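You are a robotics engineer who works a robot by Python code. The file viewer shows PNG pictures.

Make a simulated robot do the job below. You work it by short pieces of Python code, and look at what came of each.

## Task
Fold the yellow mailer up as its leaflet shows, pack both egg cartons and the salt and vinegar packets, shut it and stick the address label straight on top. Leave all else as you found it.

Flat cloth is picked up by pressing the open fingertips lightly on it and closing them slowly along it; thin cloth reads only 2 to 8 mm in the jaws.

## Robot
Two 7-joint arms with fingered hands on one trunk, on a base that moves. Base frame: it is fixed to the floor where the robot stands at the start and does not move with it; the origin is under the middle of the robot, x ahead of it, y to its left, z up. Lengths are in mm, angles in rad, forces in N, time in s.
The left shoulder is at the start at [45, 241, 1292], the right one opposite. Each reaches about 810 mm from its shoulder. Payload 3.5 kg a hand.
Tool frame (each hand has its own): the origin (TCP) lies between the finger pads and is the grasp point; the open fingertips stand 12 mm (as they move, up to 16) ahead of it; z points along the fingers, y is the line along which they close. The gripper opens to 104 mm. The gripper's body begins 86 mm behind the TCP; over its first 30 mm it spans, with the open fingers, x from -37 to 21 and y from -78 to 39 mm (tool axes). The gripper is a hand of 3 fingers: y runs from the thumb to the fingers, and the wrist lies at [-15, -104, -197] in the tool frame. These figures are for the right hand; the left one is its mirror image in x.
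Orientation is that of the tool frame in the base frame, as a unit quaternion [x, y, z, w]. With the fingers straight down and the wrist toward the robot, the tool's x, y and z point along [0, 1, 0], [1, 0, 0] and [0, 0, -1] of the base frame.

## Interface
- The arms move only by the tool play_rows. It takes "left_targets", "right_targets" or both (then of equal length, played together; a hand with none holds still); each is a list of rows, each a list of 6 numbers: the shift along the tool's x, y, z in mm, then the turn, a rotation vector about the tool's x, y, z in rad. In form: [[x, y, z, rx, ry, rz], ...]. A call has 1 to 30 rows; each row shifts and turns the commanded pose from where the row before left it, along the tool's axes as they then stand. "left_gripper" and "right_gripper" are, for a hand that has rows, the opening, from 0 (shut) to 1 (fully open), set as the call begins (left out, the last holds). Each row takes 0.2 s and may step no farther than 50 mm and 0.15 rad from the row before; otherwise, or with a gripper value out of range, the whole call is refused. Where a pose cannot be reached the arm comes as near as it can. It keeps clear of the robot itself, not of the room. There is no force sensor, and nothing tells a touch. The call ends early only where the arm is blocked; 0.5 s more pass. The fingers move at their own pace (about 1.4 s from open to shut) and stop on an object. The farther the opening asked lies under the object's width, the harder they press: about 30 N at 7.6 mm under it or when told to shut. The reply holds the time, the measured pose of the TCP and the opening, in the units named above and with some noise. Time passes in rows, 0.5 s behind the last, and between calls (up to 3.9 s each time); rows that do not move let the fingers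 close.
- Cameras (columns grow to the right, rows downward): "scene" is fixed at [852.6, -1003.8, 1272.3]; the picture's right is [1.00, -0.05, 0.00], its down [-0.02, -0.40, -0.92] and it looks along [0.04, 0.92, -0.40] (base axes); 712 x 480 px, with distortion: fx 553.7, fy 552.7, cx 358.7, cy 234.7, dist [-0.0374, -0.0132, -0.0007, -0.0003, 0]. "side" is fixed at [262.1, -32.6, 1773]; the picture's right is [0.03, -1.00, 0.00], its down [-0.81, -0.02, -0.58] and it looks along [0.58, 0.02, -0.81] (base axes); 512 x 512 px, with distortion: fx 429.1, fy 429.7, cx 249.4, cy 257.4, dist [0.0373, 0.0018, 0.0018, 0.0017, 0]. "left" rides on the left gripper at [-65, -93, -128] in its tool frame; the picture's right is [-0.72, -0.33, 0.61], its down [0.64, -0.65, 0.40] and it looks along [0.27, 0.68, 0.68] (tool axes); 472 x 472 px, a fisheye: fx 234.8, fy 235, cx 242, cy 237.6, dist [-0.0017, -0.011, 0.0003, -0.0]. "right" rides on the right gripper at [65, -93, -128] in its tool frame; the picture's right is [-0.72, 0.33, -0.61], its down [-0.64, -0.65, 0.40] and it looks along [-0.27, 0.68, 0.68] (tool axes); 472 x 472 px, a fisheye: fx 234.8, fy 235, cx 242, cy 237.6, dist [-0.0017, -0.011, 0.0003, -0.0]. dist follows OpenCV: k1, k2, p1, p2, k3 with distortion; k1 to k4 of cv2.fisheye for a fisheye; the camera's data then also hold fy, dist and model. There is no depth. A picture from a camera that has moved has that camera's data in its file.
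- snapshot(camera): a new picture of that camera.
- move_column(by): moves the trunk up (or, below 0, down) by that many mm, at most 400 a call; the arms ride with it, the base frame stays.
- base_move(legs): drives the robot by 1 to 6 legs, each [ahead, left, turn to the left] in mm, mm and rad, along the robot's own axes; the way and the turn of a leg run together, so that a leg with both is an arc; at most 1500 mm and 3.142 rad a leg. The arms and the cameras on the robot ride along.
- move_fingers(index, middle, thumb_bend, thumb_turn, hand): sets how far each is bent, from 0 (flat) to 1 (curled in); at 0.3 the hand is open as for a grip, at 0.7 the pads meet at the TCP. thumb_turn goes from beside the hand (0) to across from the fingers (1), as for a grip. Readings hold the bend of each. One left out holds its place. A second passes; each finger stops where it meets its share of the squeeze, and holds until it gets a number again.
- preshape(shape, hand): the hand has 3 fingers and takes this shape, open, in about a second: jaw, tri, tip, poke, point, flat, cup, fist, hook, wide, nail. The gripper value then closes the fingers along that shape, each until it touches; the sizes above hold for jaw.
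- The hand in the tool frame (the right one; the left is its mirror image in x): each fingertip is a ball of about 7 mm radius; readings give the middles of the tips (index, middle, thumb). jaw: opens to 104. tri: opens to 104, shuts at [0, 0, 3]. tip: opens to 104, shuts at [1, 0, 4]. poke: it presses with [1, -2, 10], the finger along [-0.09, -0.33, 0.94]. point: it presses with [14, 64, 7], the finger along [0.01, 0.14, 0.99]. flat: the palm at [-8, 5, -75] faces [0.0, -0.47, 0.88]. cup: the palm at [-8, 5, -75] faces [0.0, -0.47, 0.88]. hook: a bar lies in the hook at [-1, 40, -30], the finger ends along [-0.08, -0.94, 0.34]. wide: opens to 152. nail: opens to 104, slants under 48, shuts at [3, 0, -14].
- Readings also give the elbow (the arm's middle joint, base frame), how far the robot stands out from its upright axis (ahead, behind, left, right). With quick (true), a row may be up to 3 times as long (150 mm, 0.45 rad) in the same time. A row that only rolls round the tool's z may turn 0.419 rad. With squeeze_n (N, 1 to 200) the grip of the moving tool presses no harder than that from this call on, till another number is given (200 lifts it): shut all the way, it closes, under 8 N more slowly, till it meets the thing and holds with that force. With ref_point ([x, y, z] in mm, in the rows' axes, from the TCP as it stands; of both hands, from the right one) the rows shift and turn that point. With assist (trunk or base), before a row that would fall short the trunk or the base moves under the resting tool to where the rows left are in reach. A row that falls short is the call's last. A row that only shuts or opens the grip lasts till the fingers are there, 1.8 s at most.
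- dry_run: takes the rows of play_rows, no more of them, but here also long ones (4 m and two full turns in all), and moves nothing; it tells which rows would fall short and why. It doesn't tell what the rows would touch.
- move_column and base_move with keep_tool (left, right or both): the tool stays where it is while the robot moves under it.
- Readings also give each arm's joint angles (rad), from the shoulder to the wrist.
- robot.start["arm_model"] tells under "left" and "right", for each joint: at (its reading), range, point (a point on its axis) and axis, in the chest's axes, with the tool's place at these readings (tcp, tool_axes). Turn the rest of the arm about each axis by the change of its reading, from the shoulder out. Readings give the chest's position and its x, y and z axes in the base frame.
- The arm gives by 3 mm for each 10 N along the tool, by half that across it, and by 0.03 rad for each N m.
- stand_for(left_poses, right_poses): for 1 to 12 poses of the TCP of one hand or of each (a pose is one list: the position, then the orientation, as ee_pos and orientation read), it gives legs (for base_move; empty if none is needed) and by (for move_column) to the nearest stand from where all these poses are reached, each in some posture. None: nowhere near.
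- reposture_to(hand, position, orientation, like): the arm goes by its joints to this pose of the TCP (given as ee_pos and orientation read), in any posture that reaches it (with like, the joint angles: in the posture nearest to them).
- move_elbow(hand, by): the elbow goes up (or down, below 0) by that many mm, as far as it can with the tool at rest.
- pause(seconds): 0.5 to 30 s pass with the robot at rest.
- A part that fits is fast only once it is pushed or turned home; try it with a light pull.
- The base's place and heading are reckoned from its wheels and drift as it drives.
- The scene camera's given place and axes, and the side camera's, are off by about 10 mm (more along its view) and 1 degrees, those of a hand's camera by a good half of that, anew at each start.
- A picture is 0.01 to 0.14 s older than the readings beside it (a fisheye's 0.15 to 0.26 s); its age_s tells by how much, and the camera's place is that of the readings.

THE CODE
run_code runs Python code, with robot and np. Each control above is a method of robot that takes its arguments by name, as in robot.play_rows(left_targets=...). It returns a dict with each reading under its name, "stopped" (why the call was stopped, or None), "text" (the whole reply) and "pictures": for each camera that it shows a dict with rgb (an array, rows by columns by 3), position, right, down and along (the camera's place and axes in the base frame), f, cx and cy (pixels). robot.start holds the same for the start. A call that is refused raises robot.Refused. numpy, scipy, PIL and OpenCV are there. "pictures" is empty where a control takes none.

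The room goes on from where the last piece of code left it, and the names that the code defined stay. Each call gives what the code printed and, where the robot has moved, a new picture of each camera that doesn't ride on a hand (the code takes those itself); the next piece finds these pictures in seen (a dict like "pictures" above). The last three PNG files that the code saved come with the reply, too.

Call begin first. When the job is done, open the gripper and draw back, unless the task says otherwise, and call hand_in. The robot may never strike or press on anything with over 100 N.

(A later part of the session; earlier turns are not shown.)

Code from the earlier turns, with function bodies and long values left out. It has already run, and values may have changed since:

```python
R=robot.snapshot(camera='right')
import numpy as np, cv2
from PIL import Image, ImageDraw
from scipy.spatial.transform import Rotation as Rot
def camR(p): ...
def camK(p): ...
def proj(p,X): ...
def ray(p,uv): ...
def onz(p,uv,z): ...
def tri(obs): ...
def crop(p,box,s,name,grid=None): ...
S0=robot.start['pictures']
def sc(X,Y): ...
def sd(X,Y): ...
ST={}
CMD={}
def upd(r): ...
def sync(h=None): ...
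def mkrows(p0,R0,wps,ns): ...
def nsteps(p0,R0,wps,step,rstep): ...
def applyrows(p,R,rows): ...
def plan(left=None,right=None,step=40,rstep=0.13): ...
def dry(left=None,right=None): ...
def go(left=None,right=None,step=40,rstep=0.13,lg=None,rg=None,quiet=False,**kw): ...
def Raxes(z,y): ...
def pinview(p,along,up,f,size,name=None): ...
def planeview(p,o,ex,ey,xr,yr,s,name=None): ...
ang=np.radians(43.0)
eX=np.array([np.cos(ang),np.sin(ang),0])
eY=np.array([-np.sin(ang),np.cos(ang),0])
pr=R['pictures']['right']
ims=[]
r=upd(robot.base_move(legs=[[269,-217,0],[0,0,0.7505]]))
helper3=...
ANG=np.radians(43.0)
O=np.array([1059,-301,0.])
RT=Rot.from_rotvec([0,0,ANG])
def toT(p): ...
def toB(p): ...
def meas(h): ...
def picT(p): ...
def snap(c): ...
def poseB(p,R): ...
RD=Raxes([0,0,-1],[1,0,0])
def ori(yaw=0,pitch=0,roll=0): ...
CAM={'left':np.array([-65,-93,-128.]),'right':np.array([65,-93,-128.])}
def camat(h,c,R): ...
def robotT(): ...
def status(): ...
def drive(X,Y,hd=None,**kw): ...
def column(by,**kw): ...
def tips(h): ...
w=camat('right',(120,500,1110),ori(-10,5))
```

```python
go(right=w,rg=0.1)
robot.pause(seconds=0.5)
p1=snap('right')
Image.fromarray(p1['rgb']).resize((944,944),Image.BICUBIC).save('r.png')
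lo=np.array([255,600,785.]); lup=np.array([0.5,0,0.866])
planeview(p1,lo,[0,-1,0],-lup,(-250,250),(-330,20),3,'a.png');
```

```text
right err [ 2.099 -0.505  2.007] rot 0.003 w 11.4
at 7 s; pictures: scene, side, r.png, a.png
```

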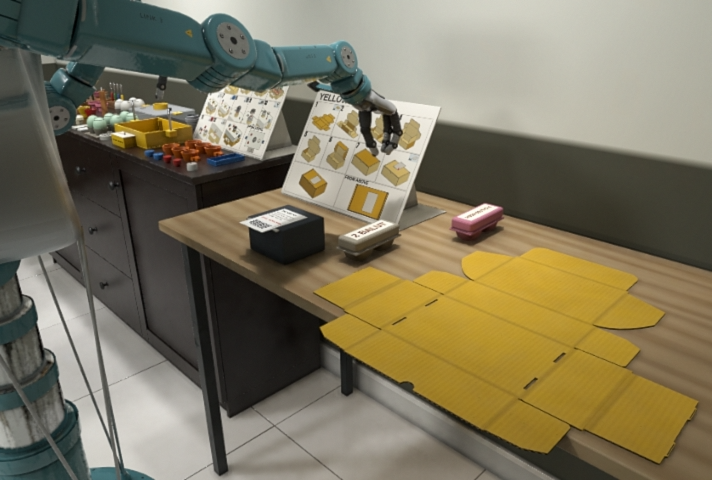

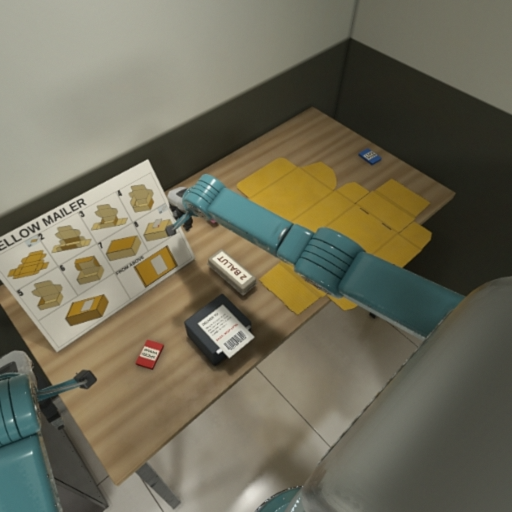

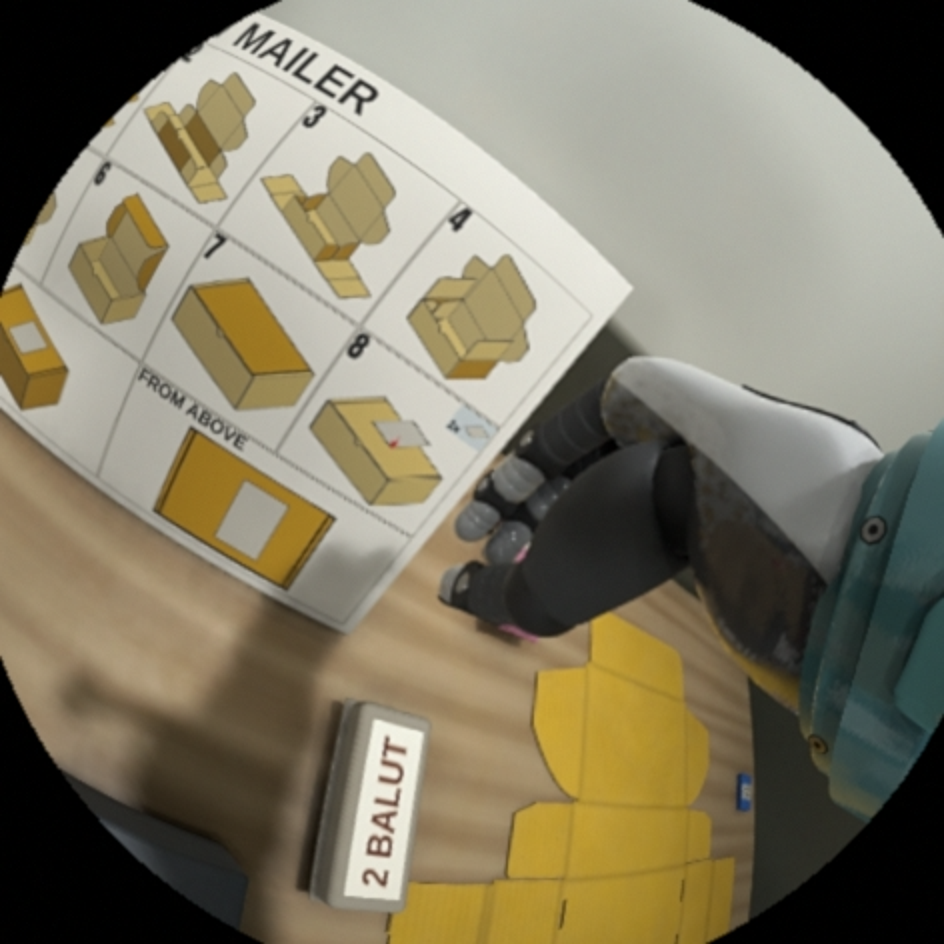

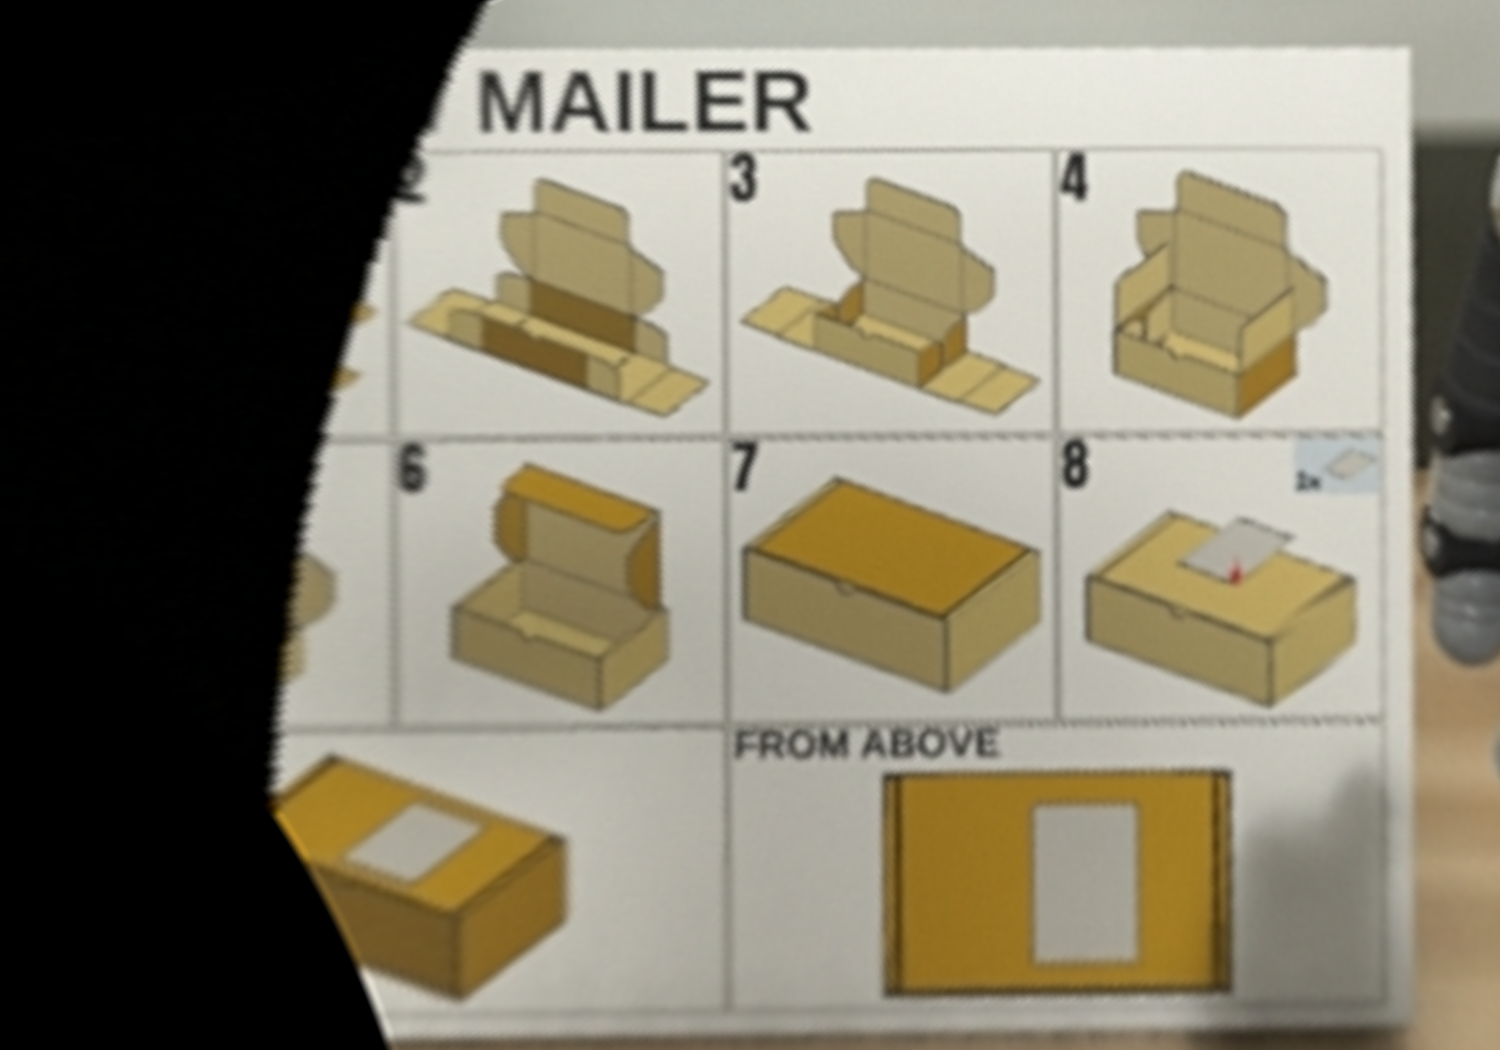

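```python
go(left=(np.array([-120,900,1120.]),ori(0,10)))
w=camat('right',(100,660,1100),ori(15,5))
print(dry(right=w))
go(right=w)
robot.pause(seconds=0.5)
p2=snap('right')
Image.fromarray(p2['rgb']).resize((944,944),Image.BICUBIC).save('r.png')
planeview(p2,lo,[0,-1,0],-lup,(-250,150),(-330,20),3,'a.png');
```

```text
left err [ 0.347 -0.157 -1.1  ] rot 0.005 w 103.8
right hand would fall short: row 1 (row 1: the arm is stretched; short by 176.0 mm and 0.367 rad; the last pose is in reach with the trunk moved by -150.0 mm; with assist the robot looks for a place from which the rows are in reach)
right fingertips at the last pose, as now bent (base frame): [[794.0, 318.0, 979.0], [808.0, 308.0, 979.0], [785.0, 292.0, 977.0]]
right err [  -5.753 -172.084    9.607] rot 0.362 w 11.4
at 10 s; pictures: scene, side, r.png, a.png
```

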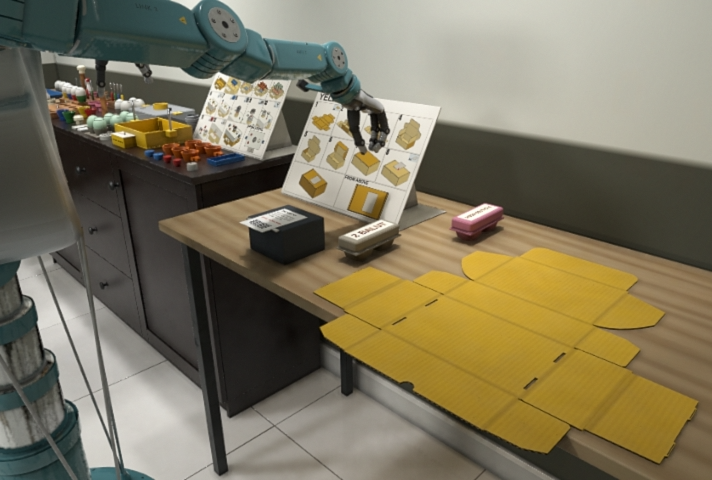

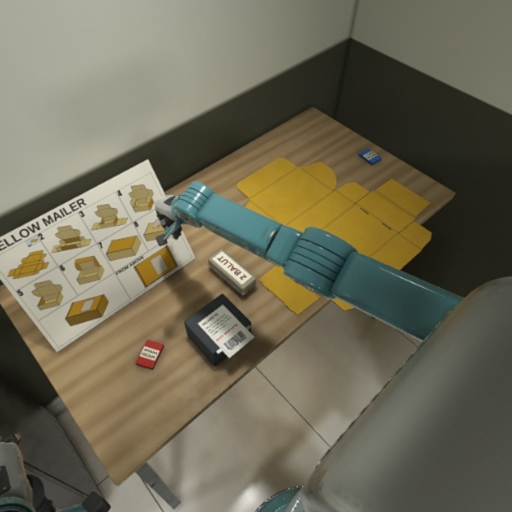

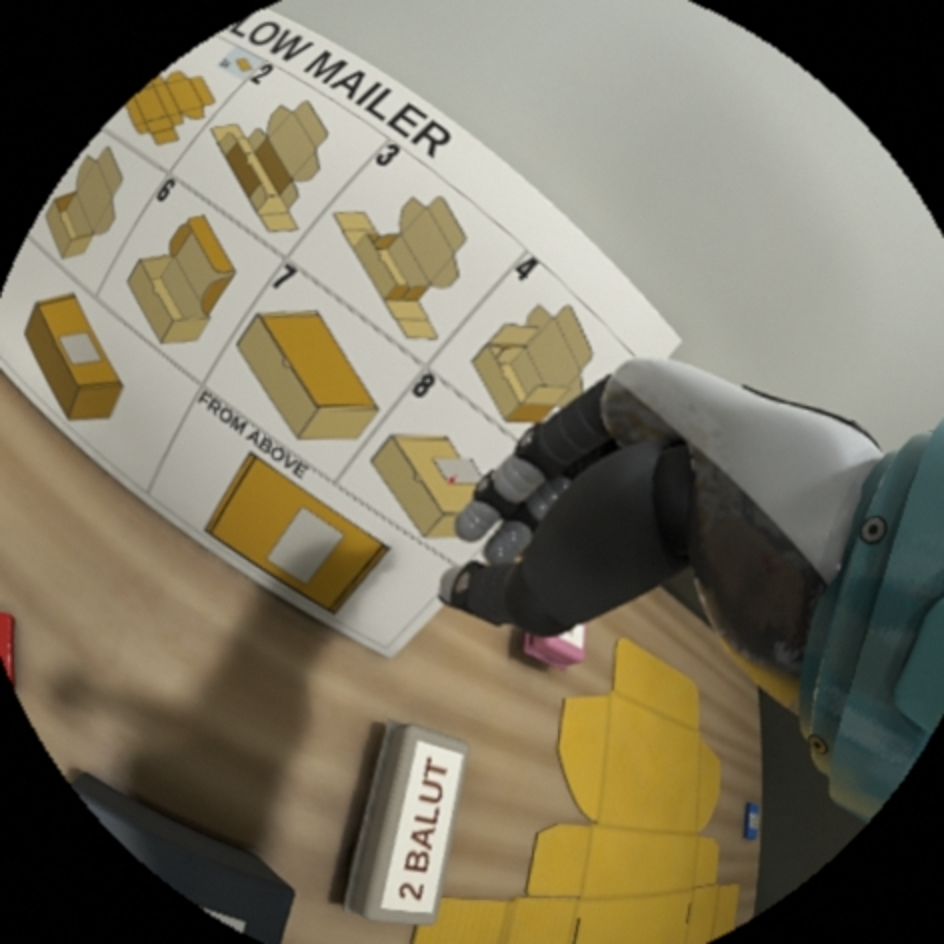

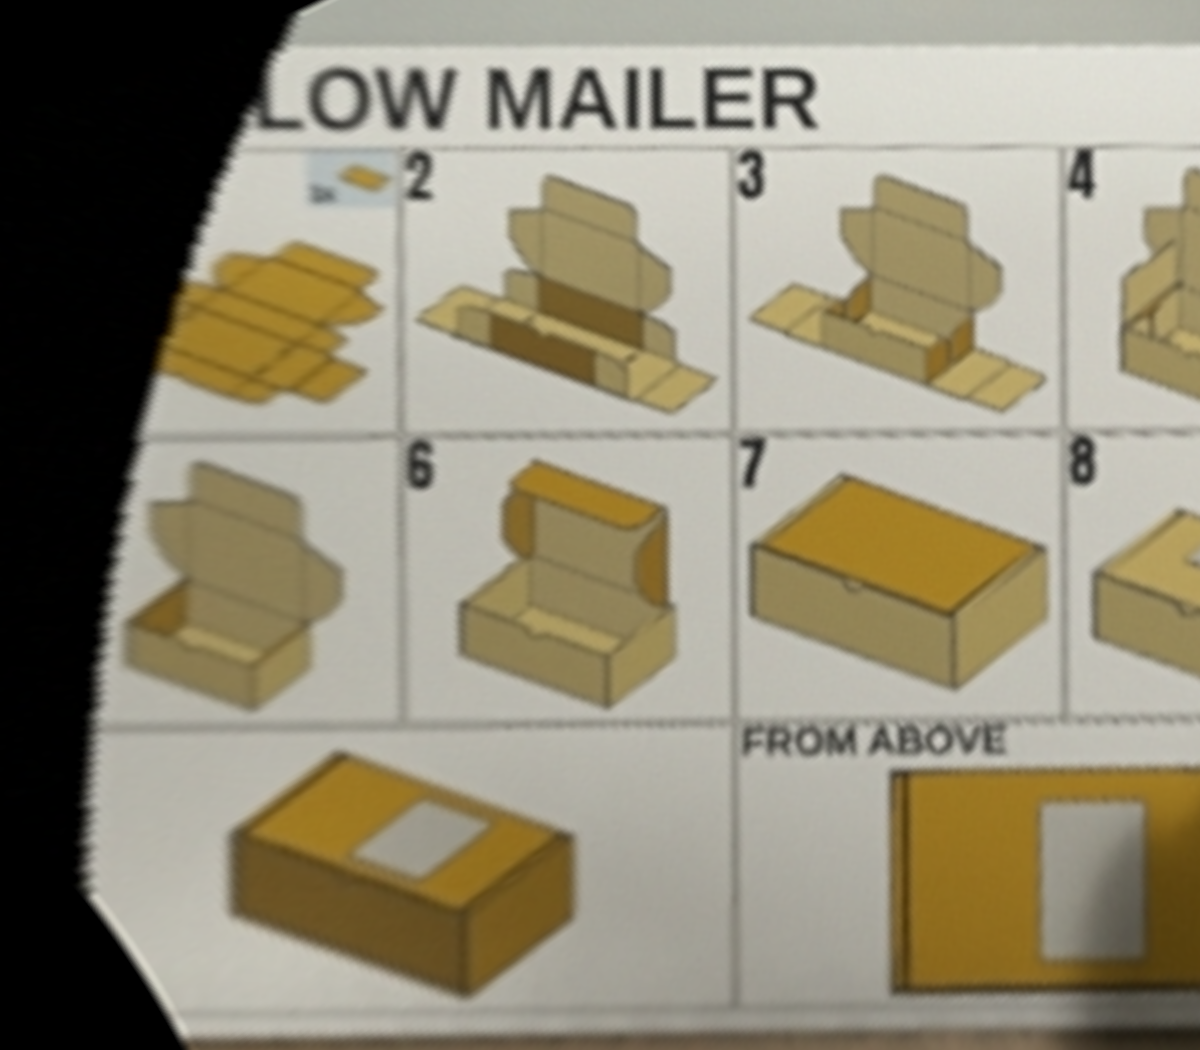

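```python
helper4 = r'''
LAST={}
def go(left=None,right=None,step=40,rstep=0.13,lg=None,rg=None,quiet=False,check=False,**kw):
    if check:
        t=dry(left,right)
        if not t.startswith('every row'):
            print('DRY:',t); raise RuntimeError('not in reach')
    rows=plan(left,right,step,rstep)
    n=len(next(iter(rows.values())))
    for i in range(0,n,30):
        a={h+'_targets':v[i:i+30] for h,v in rows.items()}
        if i==0:
            if lg is not None: a['left_gripper']=lg
            if rg is not None: a['right_gripper']=rg
        r=upd(robot.play_rows(**a,**kw)); LAST['r']=r
        head=r['text'].split('time_s')[0].strip()
        tail=r['text'].split('chest axes')[-1].split('\n',1)[1:] 
        tail=tail[0].strip() if tail else ''
        if head or tail: print('NOTE:',head,tail)
        if r['stopped'] or 'short' in r['text']:
            print('STOPPED:',r['stopped'])
            for h in rows: sync(h)
            raise RuntimeError('stopped')
        for h in rows: CMD[h]=applyrows(*CMD[h],rows[h][i:i+30])
    if not quiet:
        for h in rows:
            p,R=meas(h); print(h,'at',p.round(1),'err',(p-CMD[h][0]).round(1),'rot',np.round((R*CMD[h][1].inv()).as_rotvec(),3),'w',ST[h+'_width'])
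    return True
def big(p,name,s=2): Image.fromarray(p['rgb']).resize((int(p['rgb'].shape[1]*s),int(p['rgb'].shape[0]*s)),Image.BICUBIC).save(name)
def topview(p,z,xr,yr,s,name=None,grid=50):
    """view from above, X up, Y left"""
    im=planeview(p,[0,0,z],[0,-1,0],[-1,0,0],(-yr[1],-yr[0]),(-xr[1],-xr[0]),s)
    im=Image.fromarray(im); d=ImageDraw.Draw(im)
    if grid:
        xs=np.arange(np.ceil(xr[0]/grid)*grid,xr[1],grid); ys=np.arange(np.ceil(yr[0]/grid)*grid,yr[1],grid)
        for y in ys: d.text(((yr[1]-y)*s+2,2),str(int(y)),fill=(255,0,0))
        for x in xs: d.text((2,(xr[1]-x)*s-5),str(int(x)),fill=(255,0,0))
        for x in xs:
            for y in ys:
                U,V=(yr[1]-y)*s,(xr[1]-x)*s
                d.line([U-3,V,U+3,V],fill=(255,0,0)); d.line([U,V-3,U,V+3],fill=(255,0,0))
    if name: im.save(name)
    return im
'''
open('helper4.py','w').write(helper4); exec(helper4)
sync(); status()
w=camat('right',(-60,560,1110),ori(0,0))
go(right=w,check=True)
robot.pause(seconds=0.5)
p3=snap('right'); big(p3,'r.png')
topview(p3,795,(-120,330),(250,750),2.4,'a.png');
print(LAST['r']['text'])
```

```text
t 9.3 robot -522 605 0.9 chest [-498.  603. 1293.]
left [-119.6  899.4 1119. ] z [ 0.17  0.   -0.99] y [0.99 0.   0.17] w 103.8 elb [-388. 1047. 1086.] q [0.379, 0.728, 0.042, 2.508, 0.677, -1.824, 0.562]
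right [211.3 452.  990.2] z [ 0.08 -0.01 -1.  ] y [ 0.99 -0.1   0.08] w 11.4 elb [-184.  407. 1232.] q [1.358, -0.087, -0.569, 0.206, 0.232, -0.78, 0.443]
right at [ 30.9 494.6 981.4] err [-2.1 -0.4 -0.6] rot [-0.007 -0.009  0.001] w 11.4
time_s: 11.6
left_ee_pos: [357.6, 275.5, 1119.0]
left_orientation: [0.396, 0.914, 0.078, 0.035]
left_width: 103.8
left_shape: jaw
left_bend: [0.3, 0.3, 0.3, 0.97]
left_fingertips: [[-5.8, 57.7, 3.5], [11.2, 58.5, 3.9], [0.4, -59.0, 2.4]]
left_joint angles: [0.374, 0.728, 0.042, 2.508, 0.674, -1.82, 0.56]
left_elbow: [61.4, 198.8, 1083.2]
right_ee_pos: [744.3, 81.8, 981.4]
right_orientation: [0.398, 0.917, 0.003, 0.005]
right_width: 11.4
right_shape: jaw
right_bend: [0.66, 0.66, 0.65, 1.0]
right_fingertips: [[6.6, 13.1, 3.6], [-10.7, 12.4, 3.8], [0.3, -14.1, 3.7]]
right_joint angles: [0.759, 0.251, -0.695, 1.658, 0.208, -1.529, 0.698]
right_elbow: [651.3, -259.1, 1078.8]
right joints allow a turn about the tool's z of: [1.745, -1.92]
trunk travel left (down, up): [-387.0, 367.0]
robot x, y, heading: [264.9, -214.8, 0.766]
stands out: [606.0, 240.0, 517.0, 368.0]
chest position: [283.3, -200.1, 1293.0]
chest axes: [[0.7235, 0.6869, -0.0683], [-0.6885, 0.7252, 0.0], [0.0495, 0.047, 0.9977]]
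at 12 s; pictures: scene, side, r.png, a.png
```

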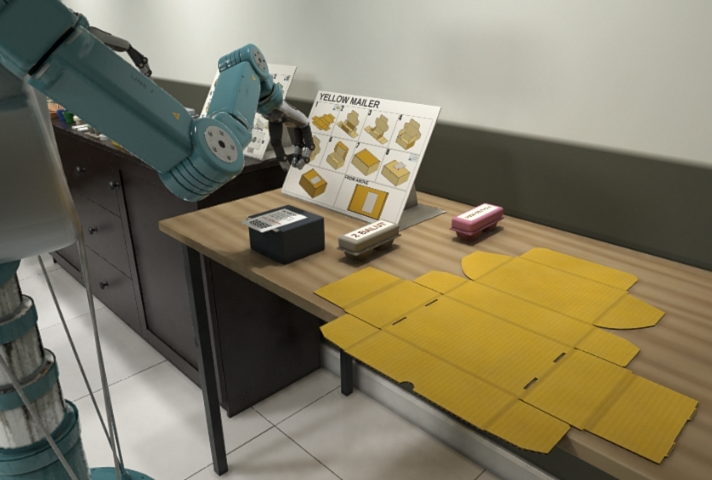

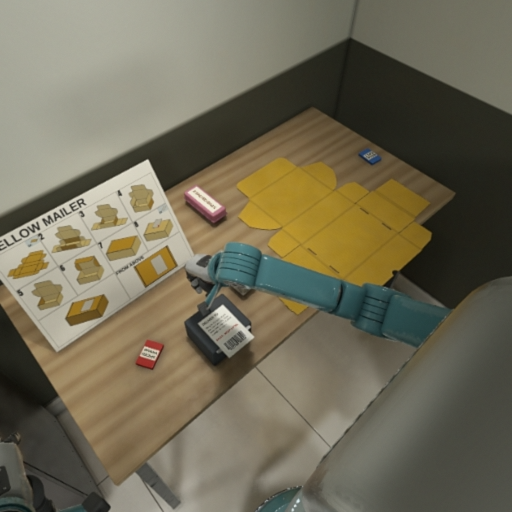

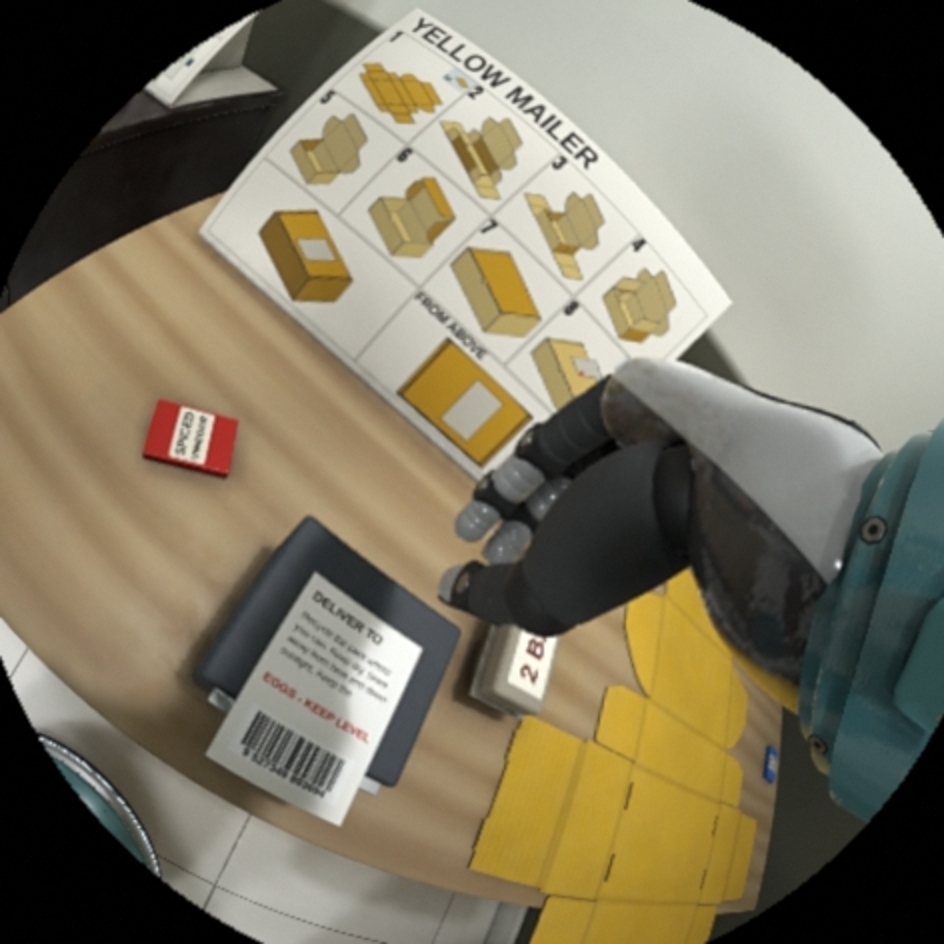

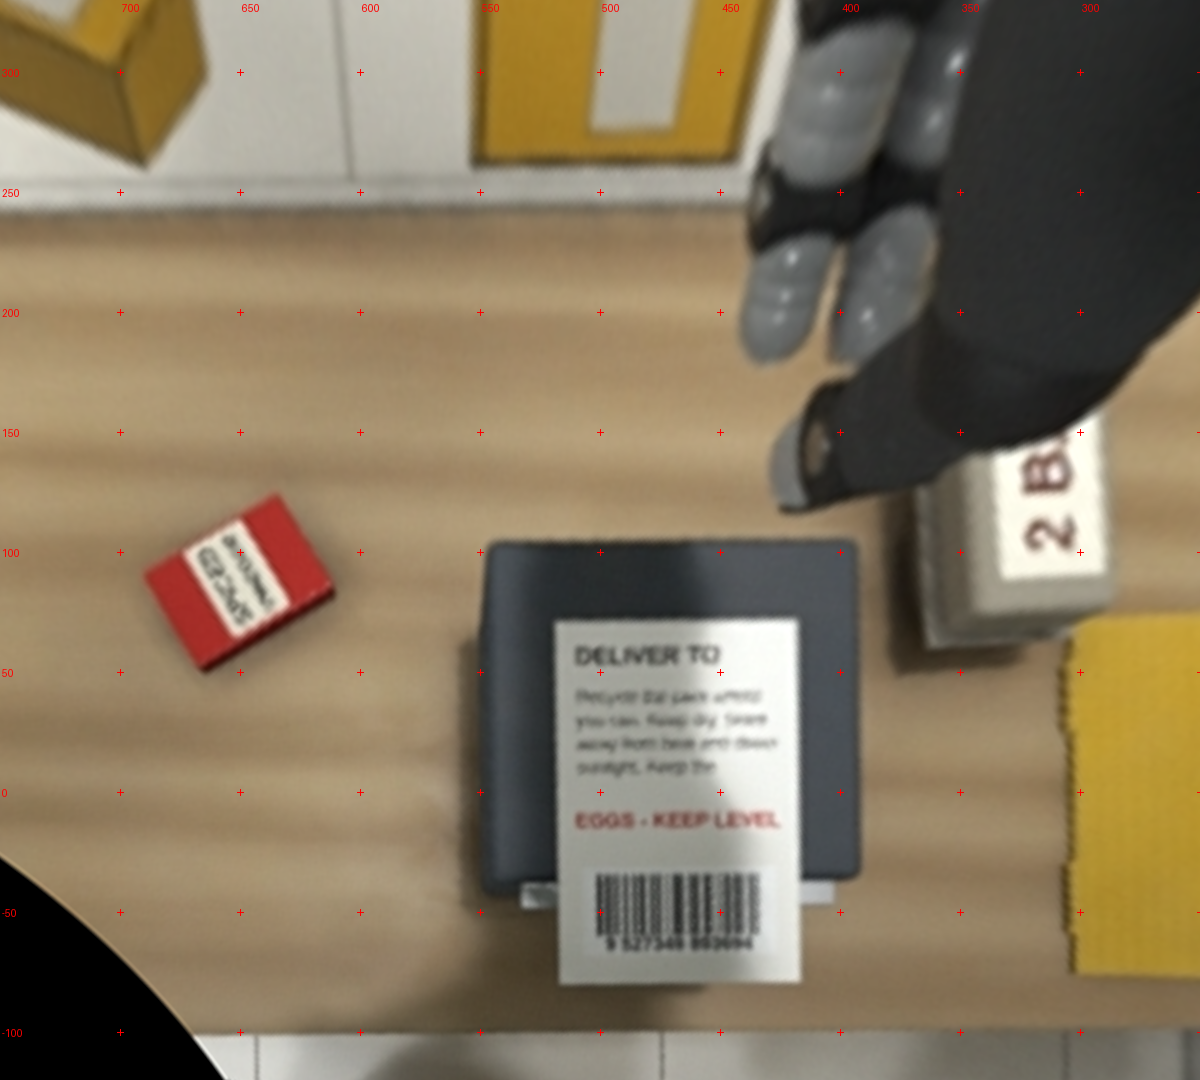

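```python
go(left=(np.array([-60,790,1050.]),ori(0,10)),right=(np.array([-60,420,1050.]),ori(0,10)),check=True,lg=0.1)
status()
drive(-440,280,-15)
status()
pl=snap('left'); pr=snap('right'); big(pl,'l.png'); big(pr,'r.png')
```

```text
left at [ -60.6  790.  1050.5] err [-0.6  0.   0.5] rot [ 0.004 -0.005  0.003] w 35.2
right at [ -61.8  421.2 1048.6] err [-1.8  1.2 -1.4] rot [-0.    -0.007  0.006] w 11.4
t 13.4 robot -522 605 0.9 chest [-498.  603. 1293.]
left [ -60.6  790.  1050.5] z [ 0.18  0.   -0.98] y [0.98 0.   0.18] w 35.2 elb [-346.  969. 1054.] q [0.501, 0.473, -0.48, 2.288, 0.201, -1.709, 0.656]
right [ -61.8  421.2 1048.6] z [ 0.18  0.   -0.98] y [0.98 0.01 0.18] w 11.4 elb [-336.  217. 1065.] q [0.524, 0.55, -0.536, 2.314, 0.234, -1.698, 0.749]
t 16.9 robot -444 276 -14.8 chest [-420.  274. 1293.]
left [  51.7  338.3 1049.8] z [ 0.17 -0.05 -0.98] y [ 0.95 -0.26  0.18] w 10.0 elb [-171.  588. 1053.] q [0.499, 0.475, -0.476, 2.29, 0.204, -1.707, 0.656]
right [ -46.9  -17.8 1048.6] z [ 0.17 -0.05 -0.98] y [ 0.95 -0.26  0.18] w 11.4 elb [-361. -140. 1063.] q [0.525, 0.548, -0.538, 2.313, 0.236, -1.7, 0.749]
at 17 s; pictures: scene, side, l.png, r.png
```

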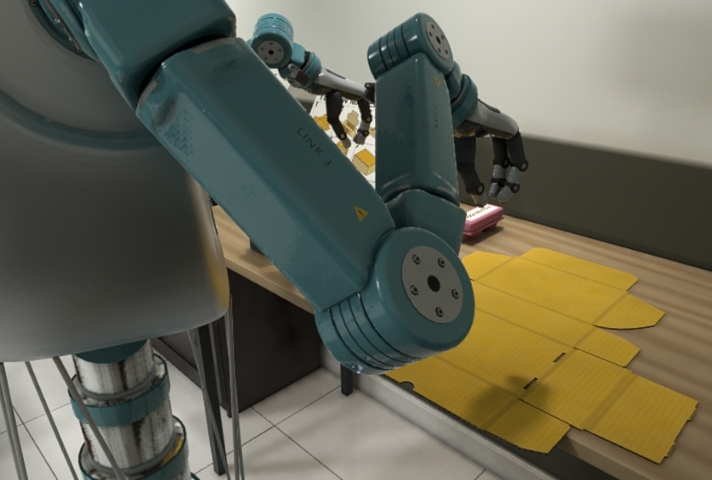

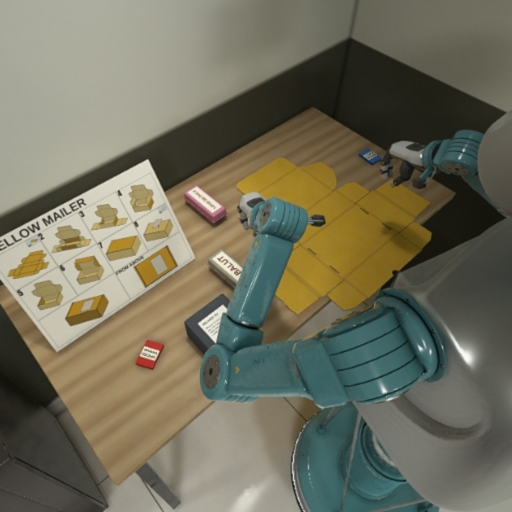

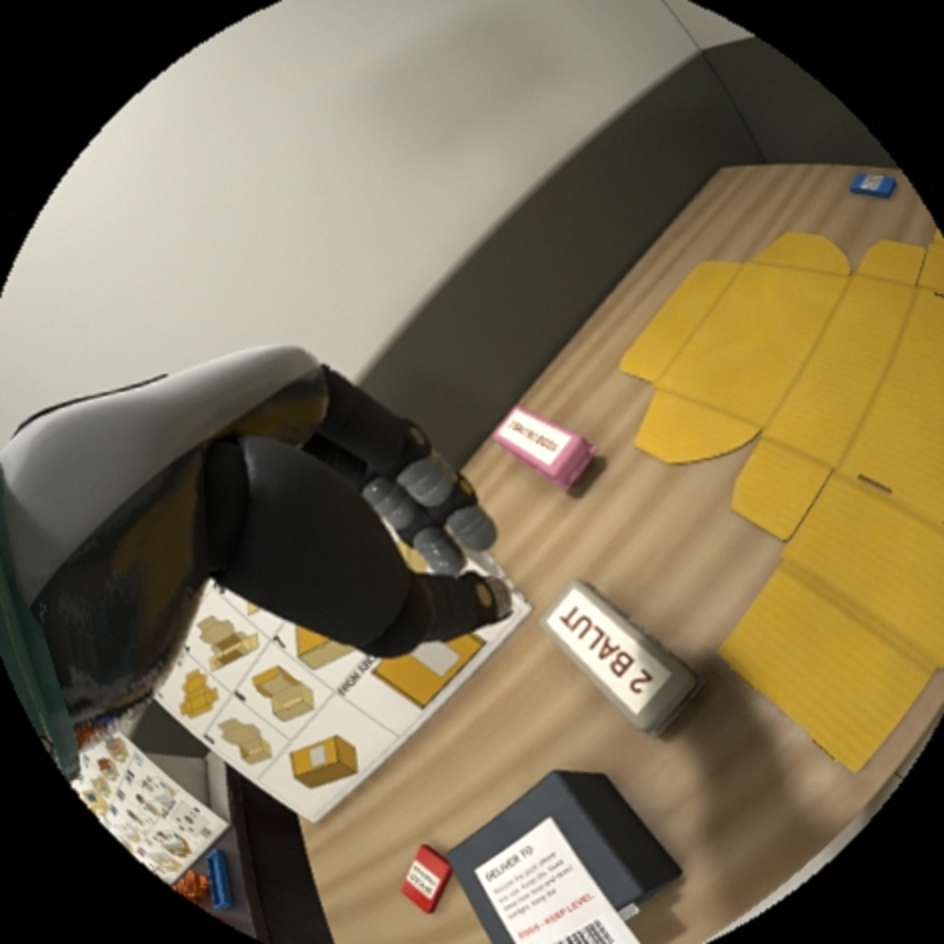

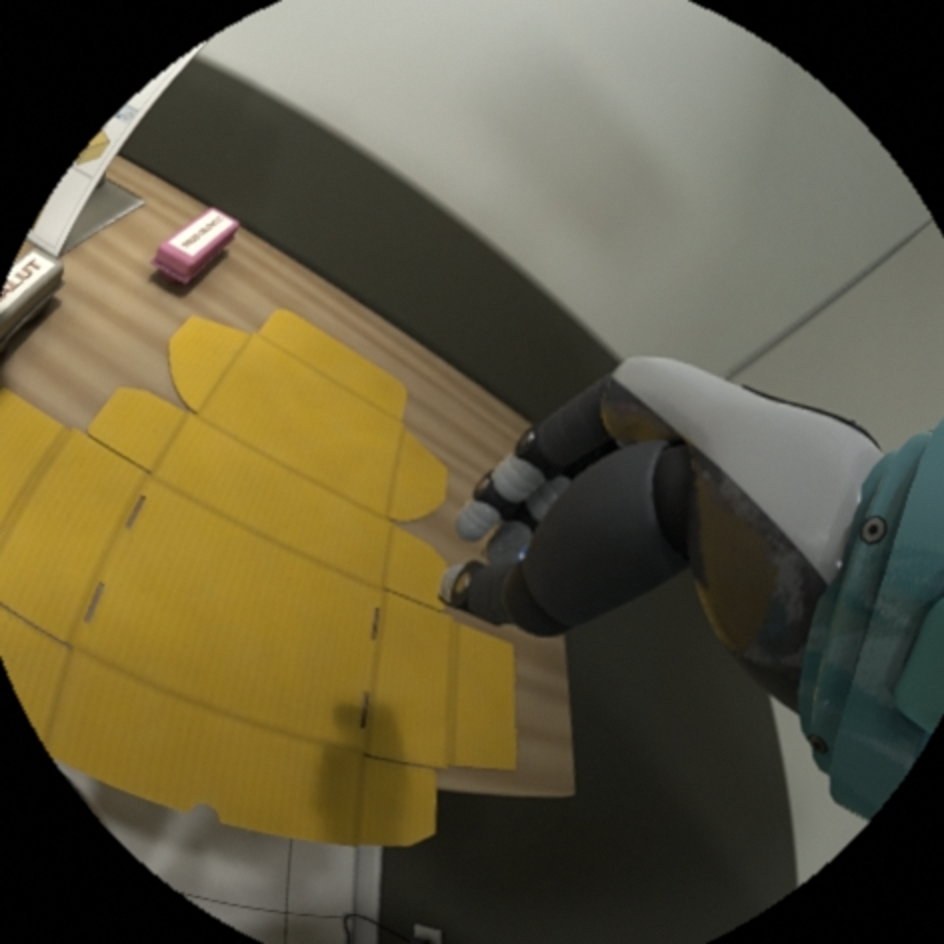

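```python
CAL=[]
def both():
    robot.pause(seconds=0.5); 
    r=upd(robot.pause(seconds=0.5))
    return snap('left'),snap('right')
CAL+=list(both())
seq=[((np.array([0,260,980.]),ori(-30,0)),(np.array([30,-120,980.]),ori(0,0))),
     ((np.array([60,200,930.]),ori(-50,5)),(np.array([0,-130,920.]),ori(25,0))),
     ((np.array([130,230,960.]),ori(-20,10)),(np.array([110,-100,950.]),ori(10,10))),
     ((np.array([-20,170,900.]),ori(-25,10)),(np.array([-60,-150,900.]),ori(-10,0)))]
for l,r_ in seq:
    print(dry(l,r_).split('\n')[0])
```

```text
every row is in reach
every row is in reach
every row is in reach
every row is in reach
at 18 s; pictures: scene, side
```

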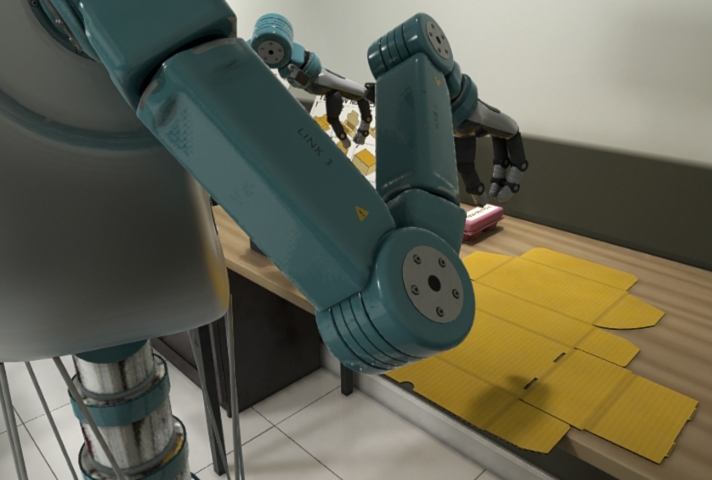

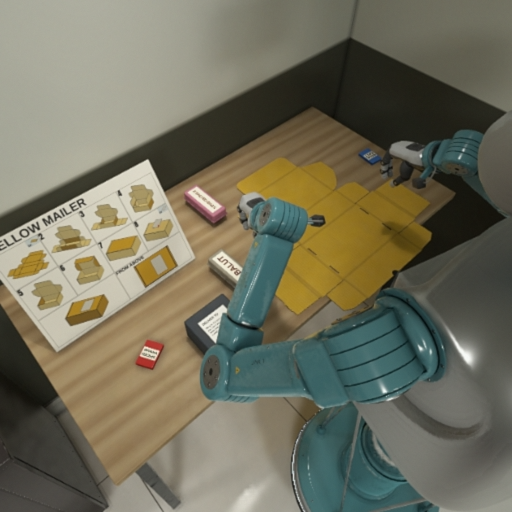

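```python
for l,r_ in seq:
    go(l,r_); CAL+=list(both()); print(toT(ST['right_elbow']).round(),toT(ST['left_elbow']).round(), ST['stands out'])
def sheet(ims,n,name):
    ims=[np.array(i['rgb'] if isinstance(i,dict) else i) for i in ims]
    while len(ims)%n: ims.append(np.zeros_like(ims[0]))
    Image.fromarray(np.concatenate([np.concatenate(ims[i:i+n],1) for i in range(0,len(ims),n)],0)).save(name)
sheet(CAL[2:],4,'a.png')
topview(CAL[3],787,(-180,420),(-340,340),2,'b.png');
```

```text
left at [ -0.4 259.8 979.7] err [-0.4 -0.2 -0.3] rot [-0.     0.002  0.001] w 10.0
right at [  28.8 -120.6  980.7] err [-1.2 -0.6  0.7] rot [ 0.004  0.002 -0.001] w 11.4
[-345. -165. 1101.] [-183.  547. 1037.] [615.0, 240.0, 395.0, 481.0]
left at [ 59.6 199.  929.2] err [-0.4 -1.  -0.8] rot [0.001 0.002 0.003] w 10.0
right at [  -2.1 -130.   919.9] err [-2.1  0.  -0.1] rot [-0.002 -0.001  0.002] w 11.4
[-371. -180. 1102.] [-159.  528. 1048.] [586.0, 240.0, 385.0, 497.0]
left at [129.5 229.  959.5] err [-0.5 -1.  -0.5] rot [-0.001  0.005 -0.005] w 10.0
right at [107.8 -99.7 948.8] err [-2.2  0.3 -1.2] rot [0.002 0.003 0.005] w 11.4
[-304. -131. 1095.] [-157.  496. 1047.] [682.0, 240.0, 353.0, 433.0]
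left at [-20.  168.  901.1] err [-0.  -2.   1.1] rot [-0.002 -0.001  0.004] w 10.0
right at [ -61.2 -149.8  900.8] err [-1.2  0.2  0.8] rot [-0.001 -0.003  0.   ] w 11.4
[-443. -172. 1074.] [-230.  498. 1008.] [534.0, 240.0, 330.0, 511.0]
at 27 s; pictures: scene, side, a.png, b.png
```

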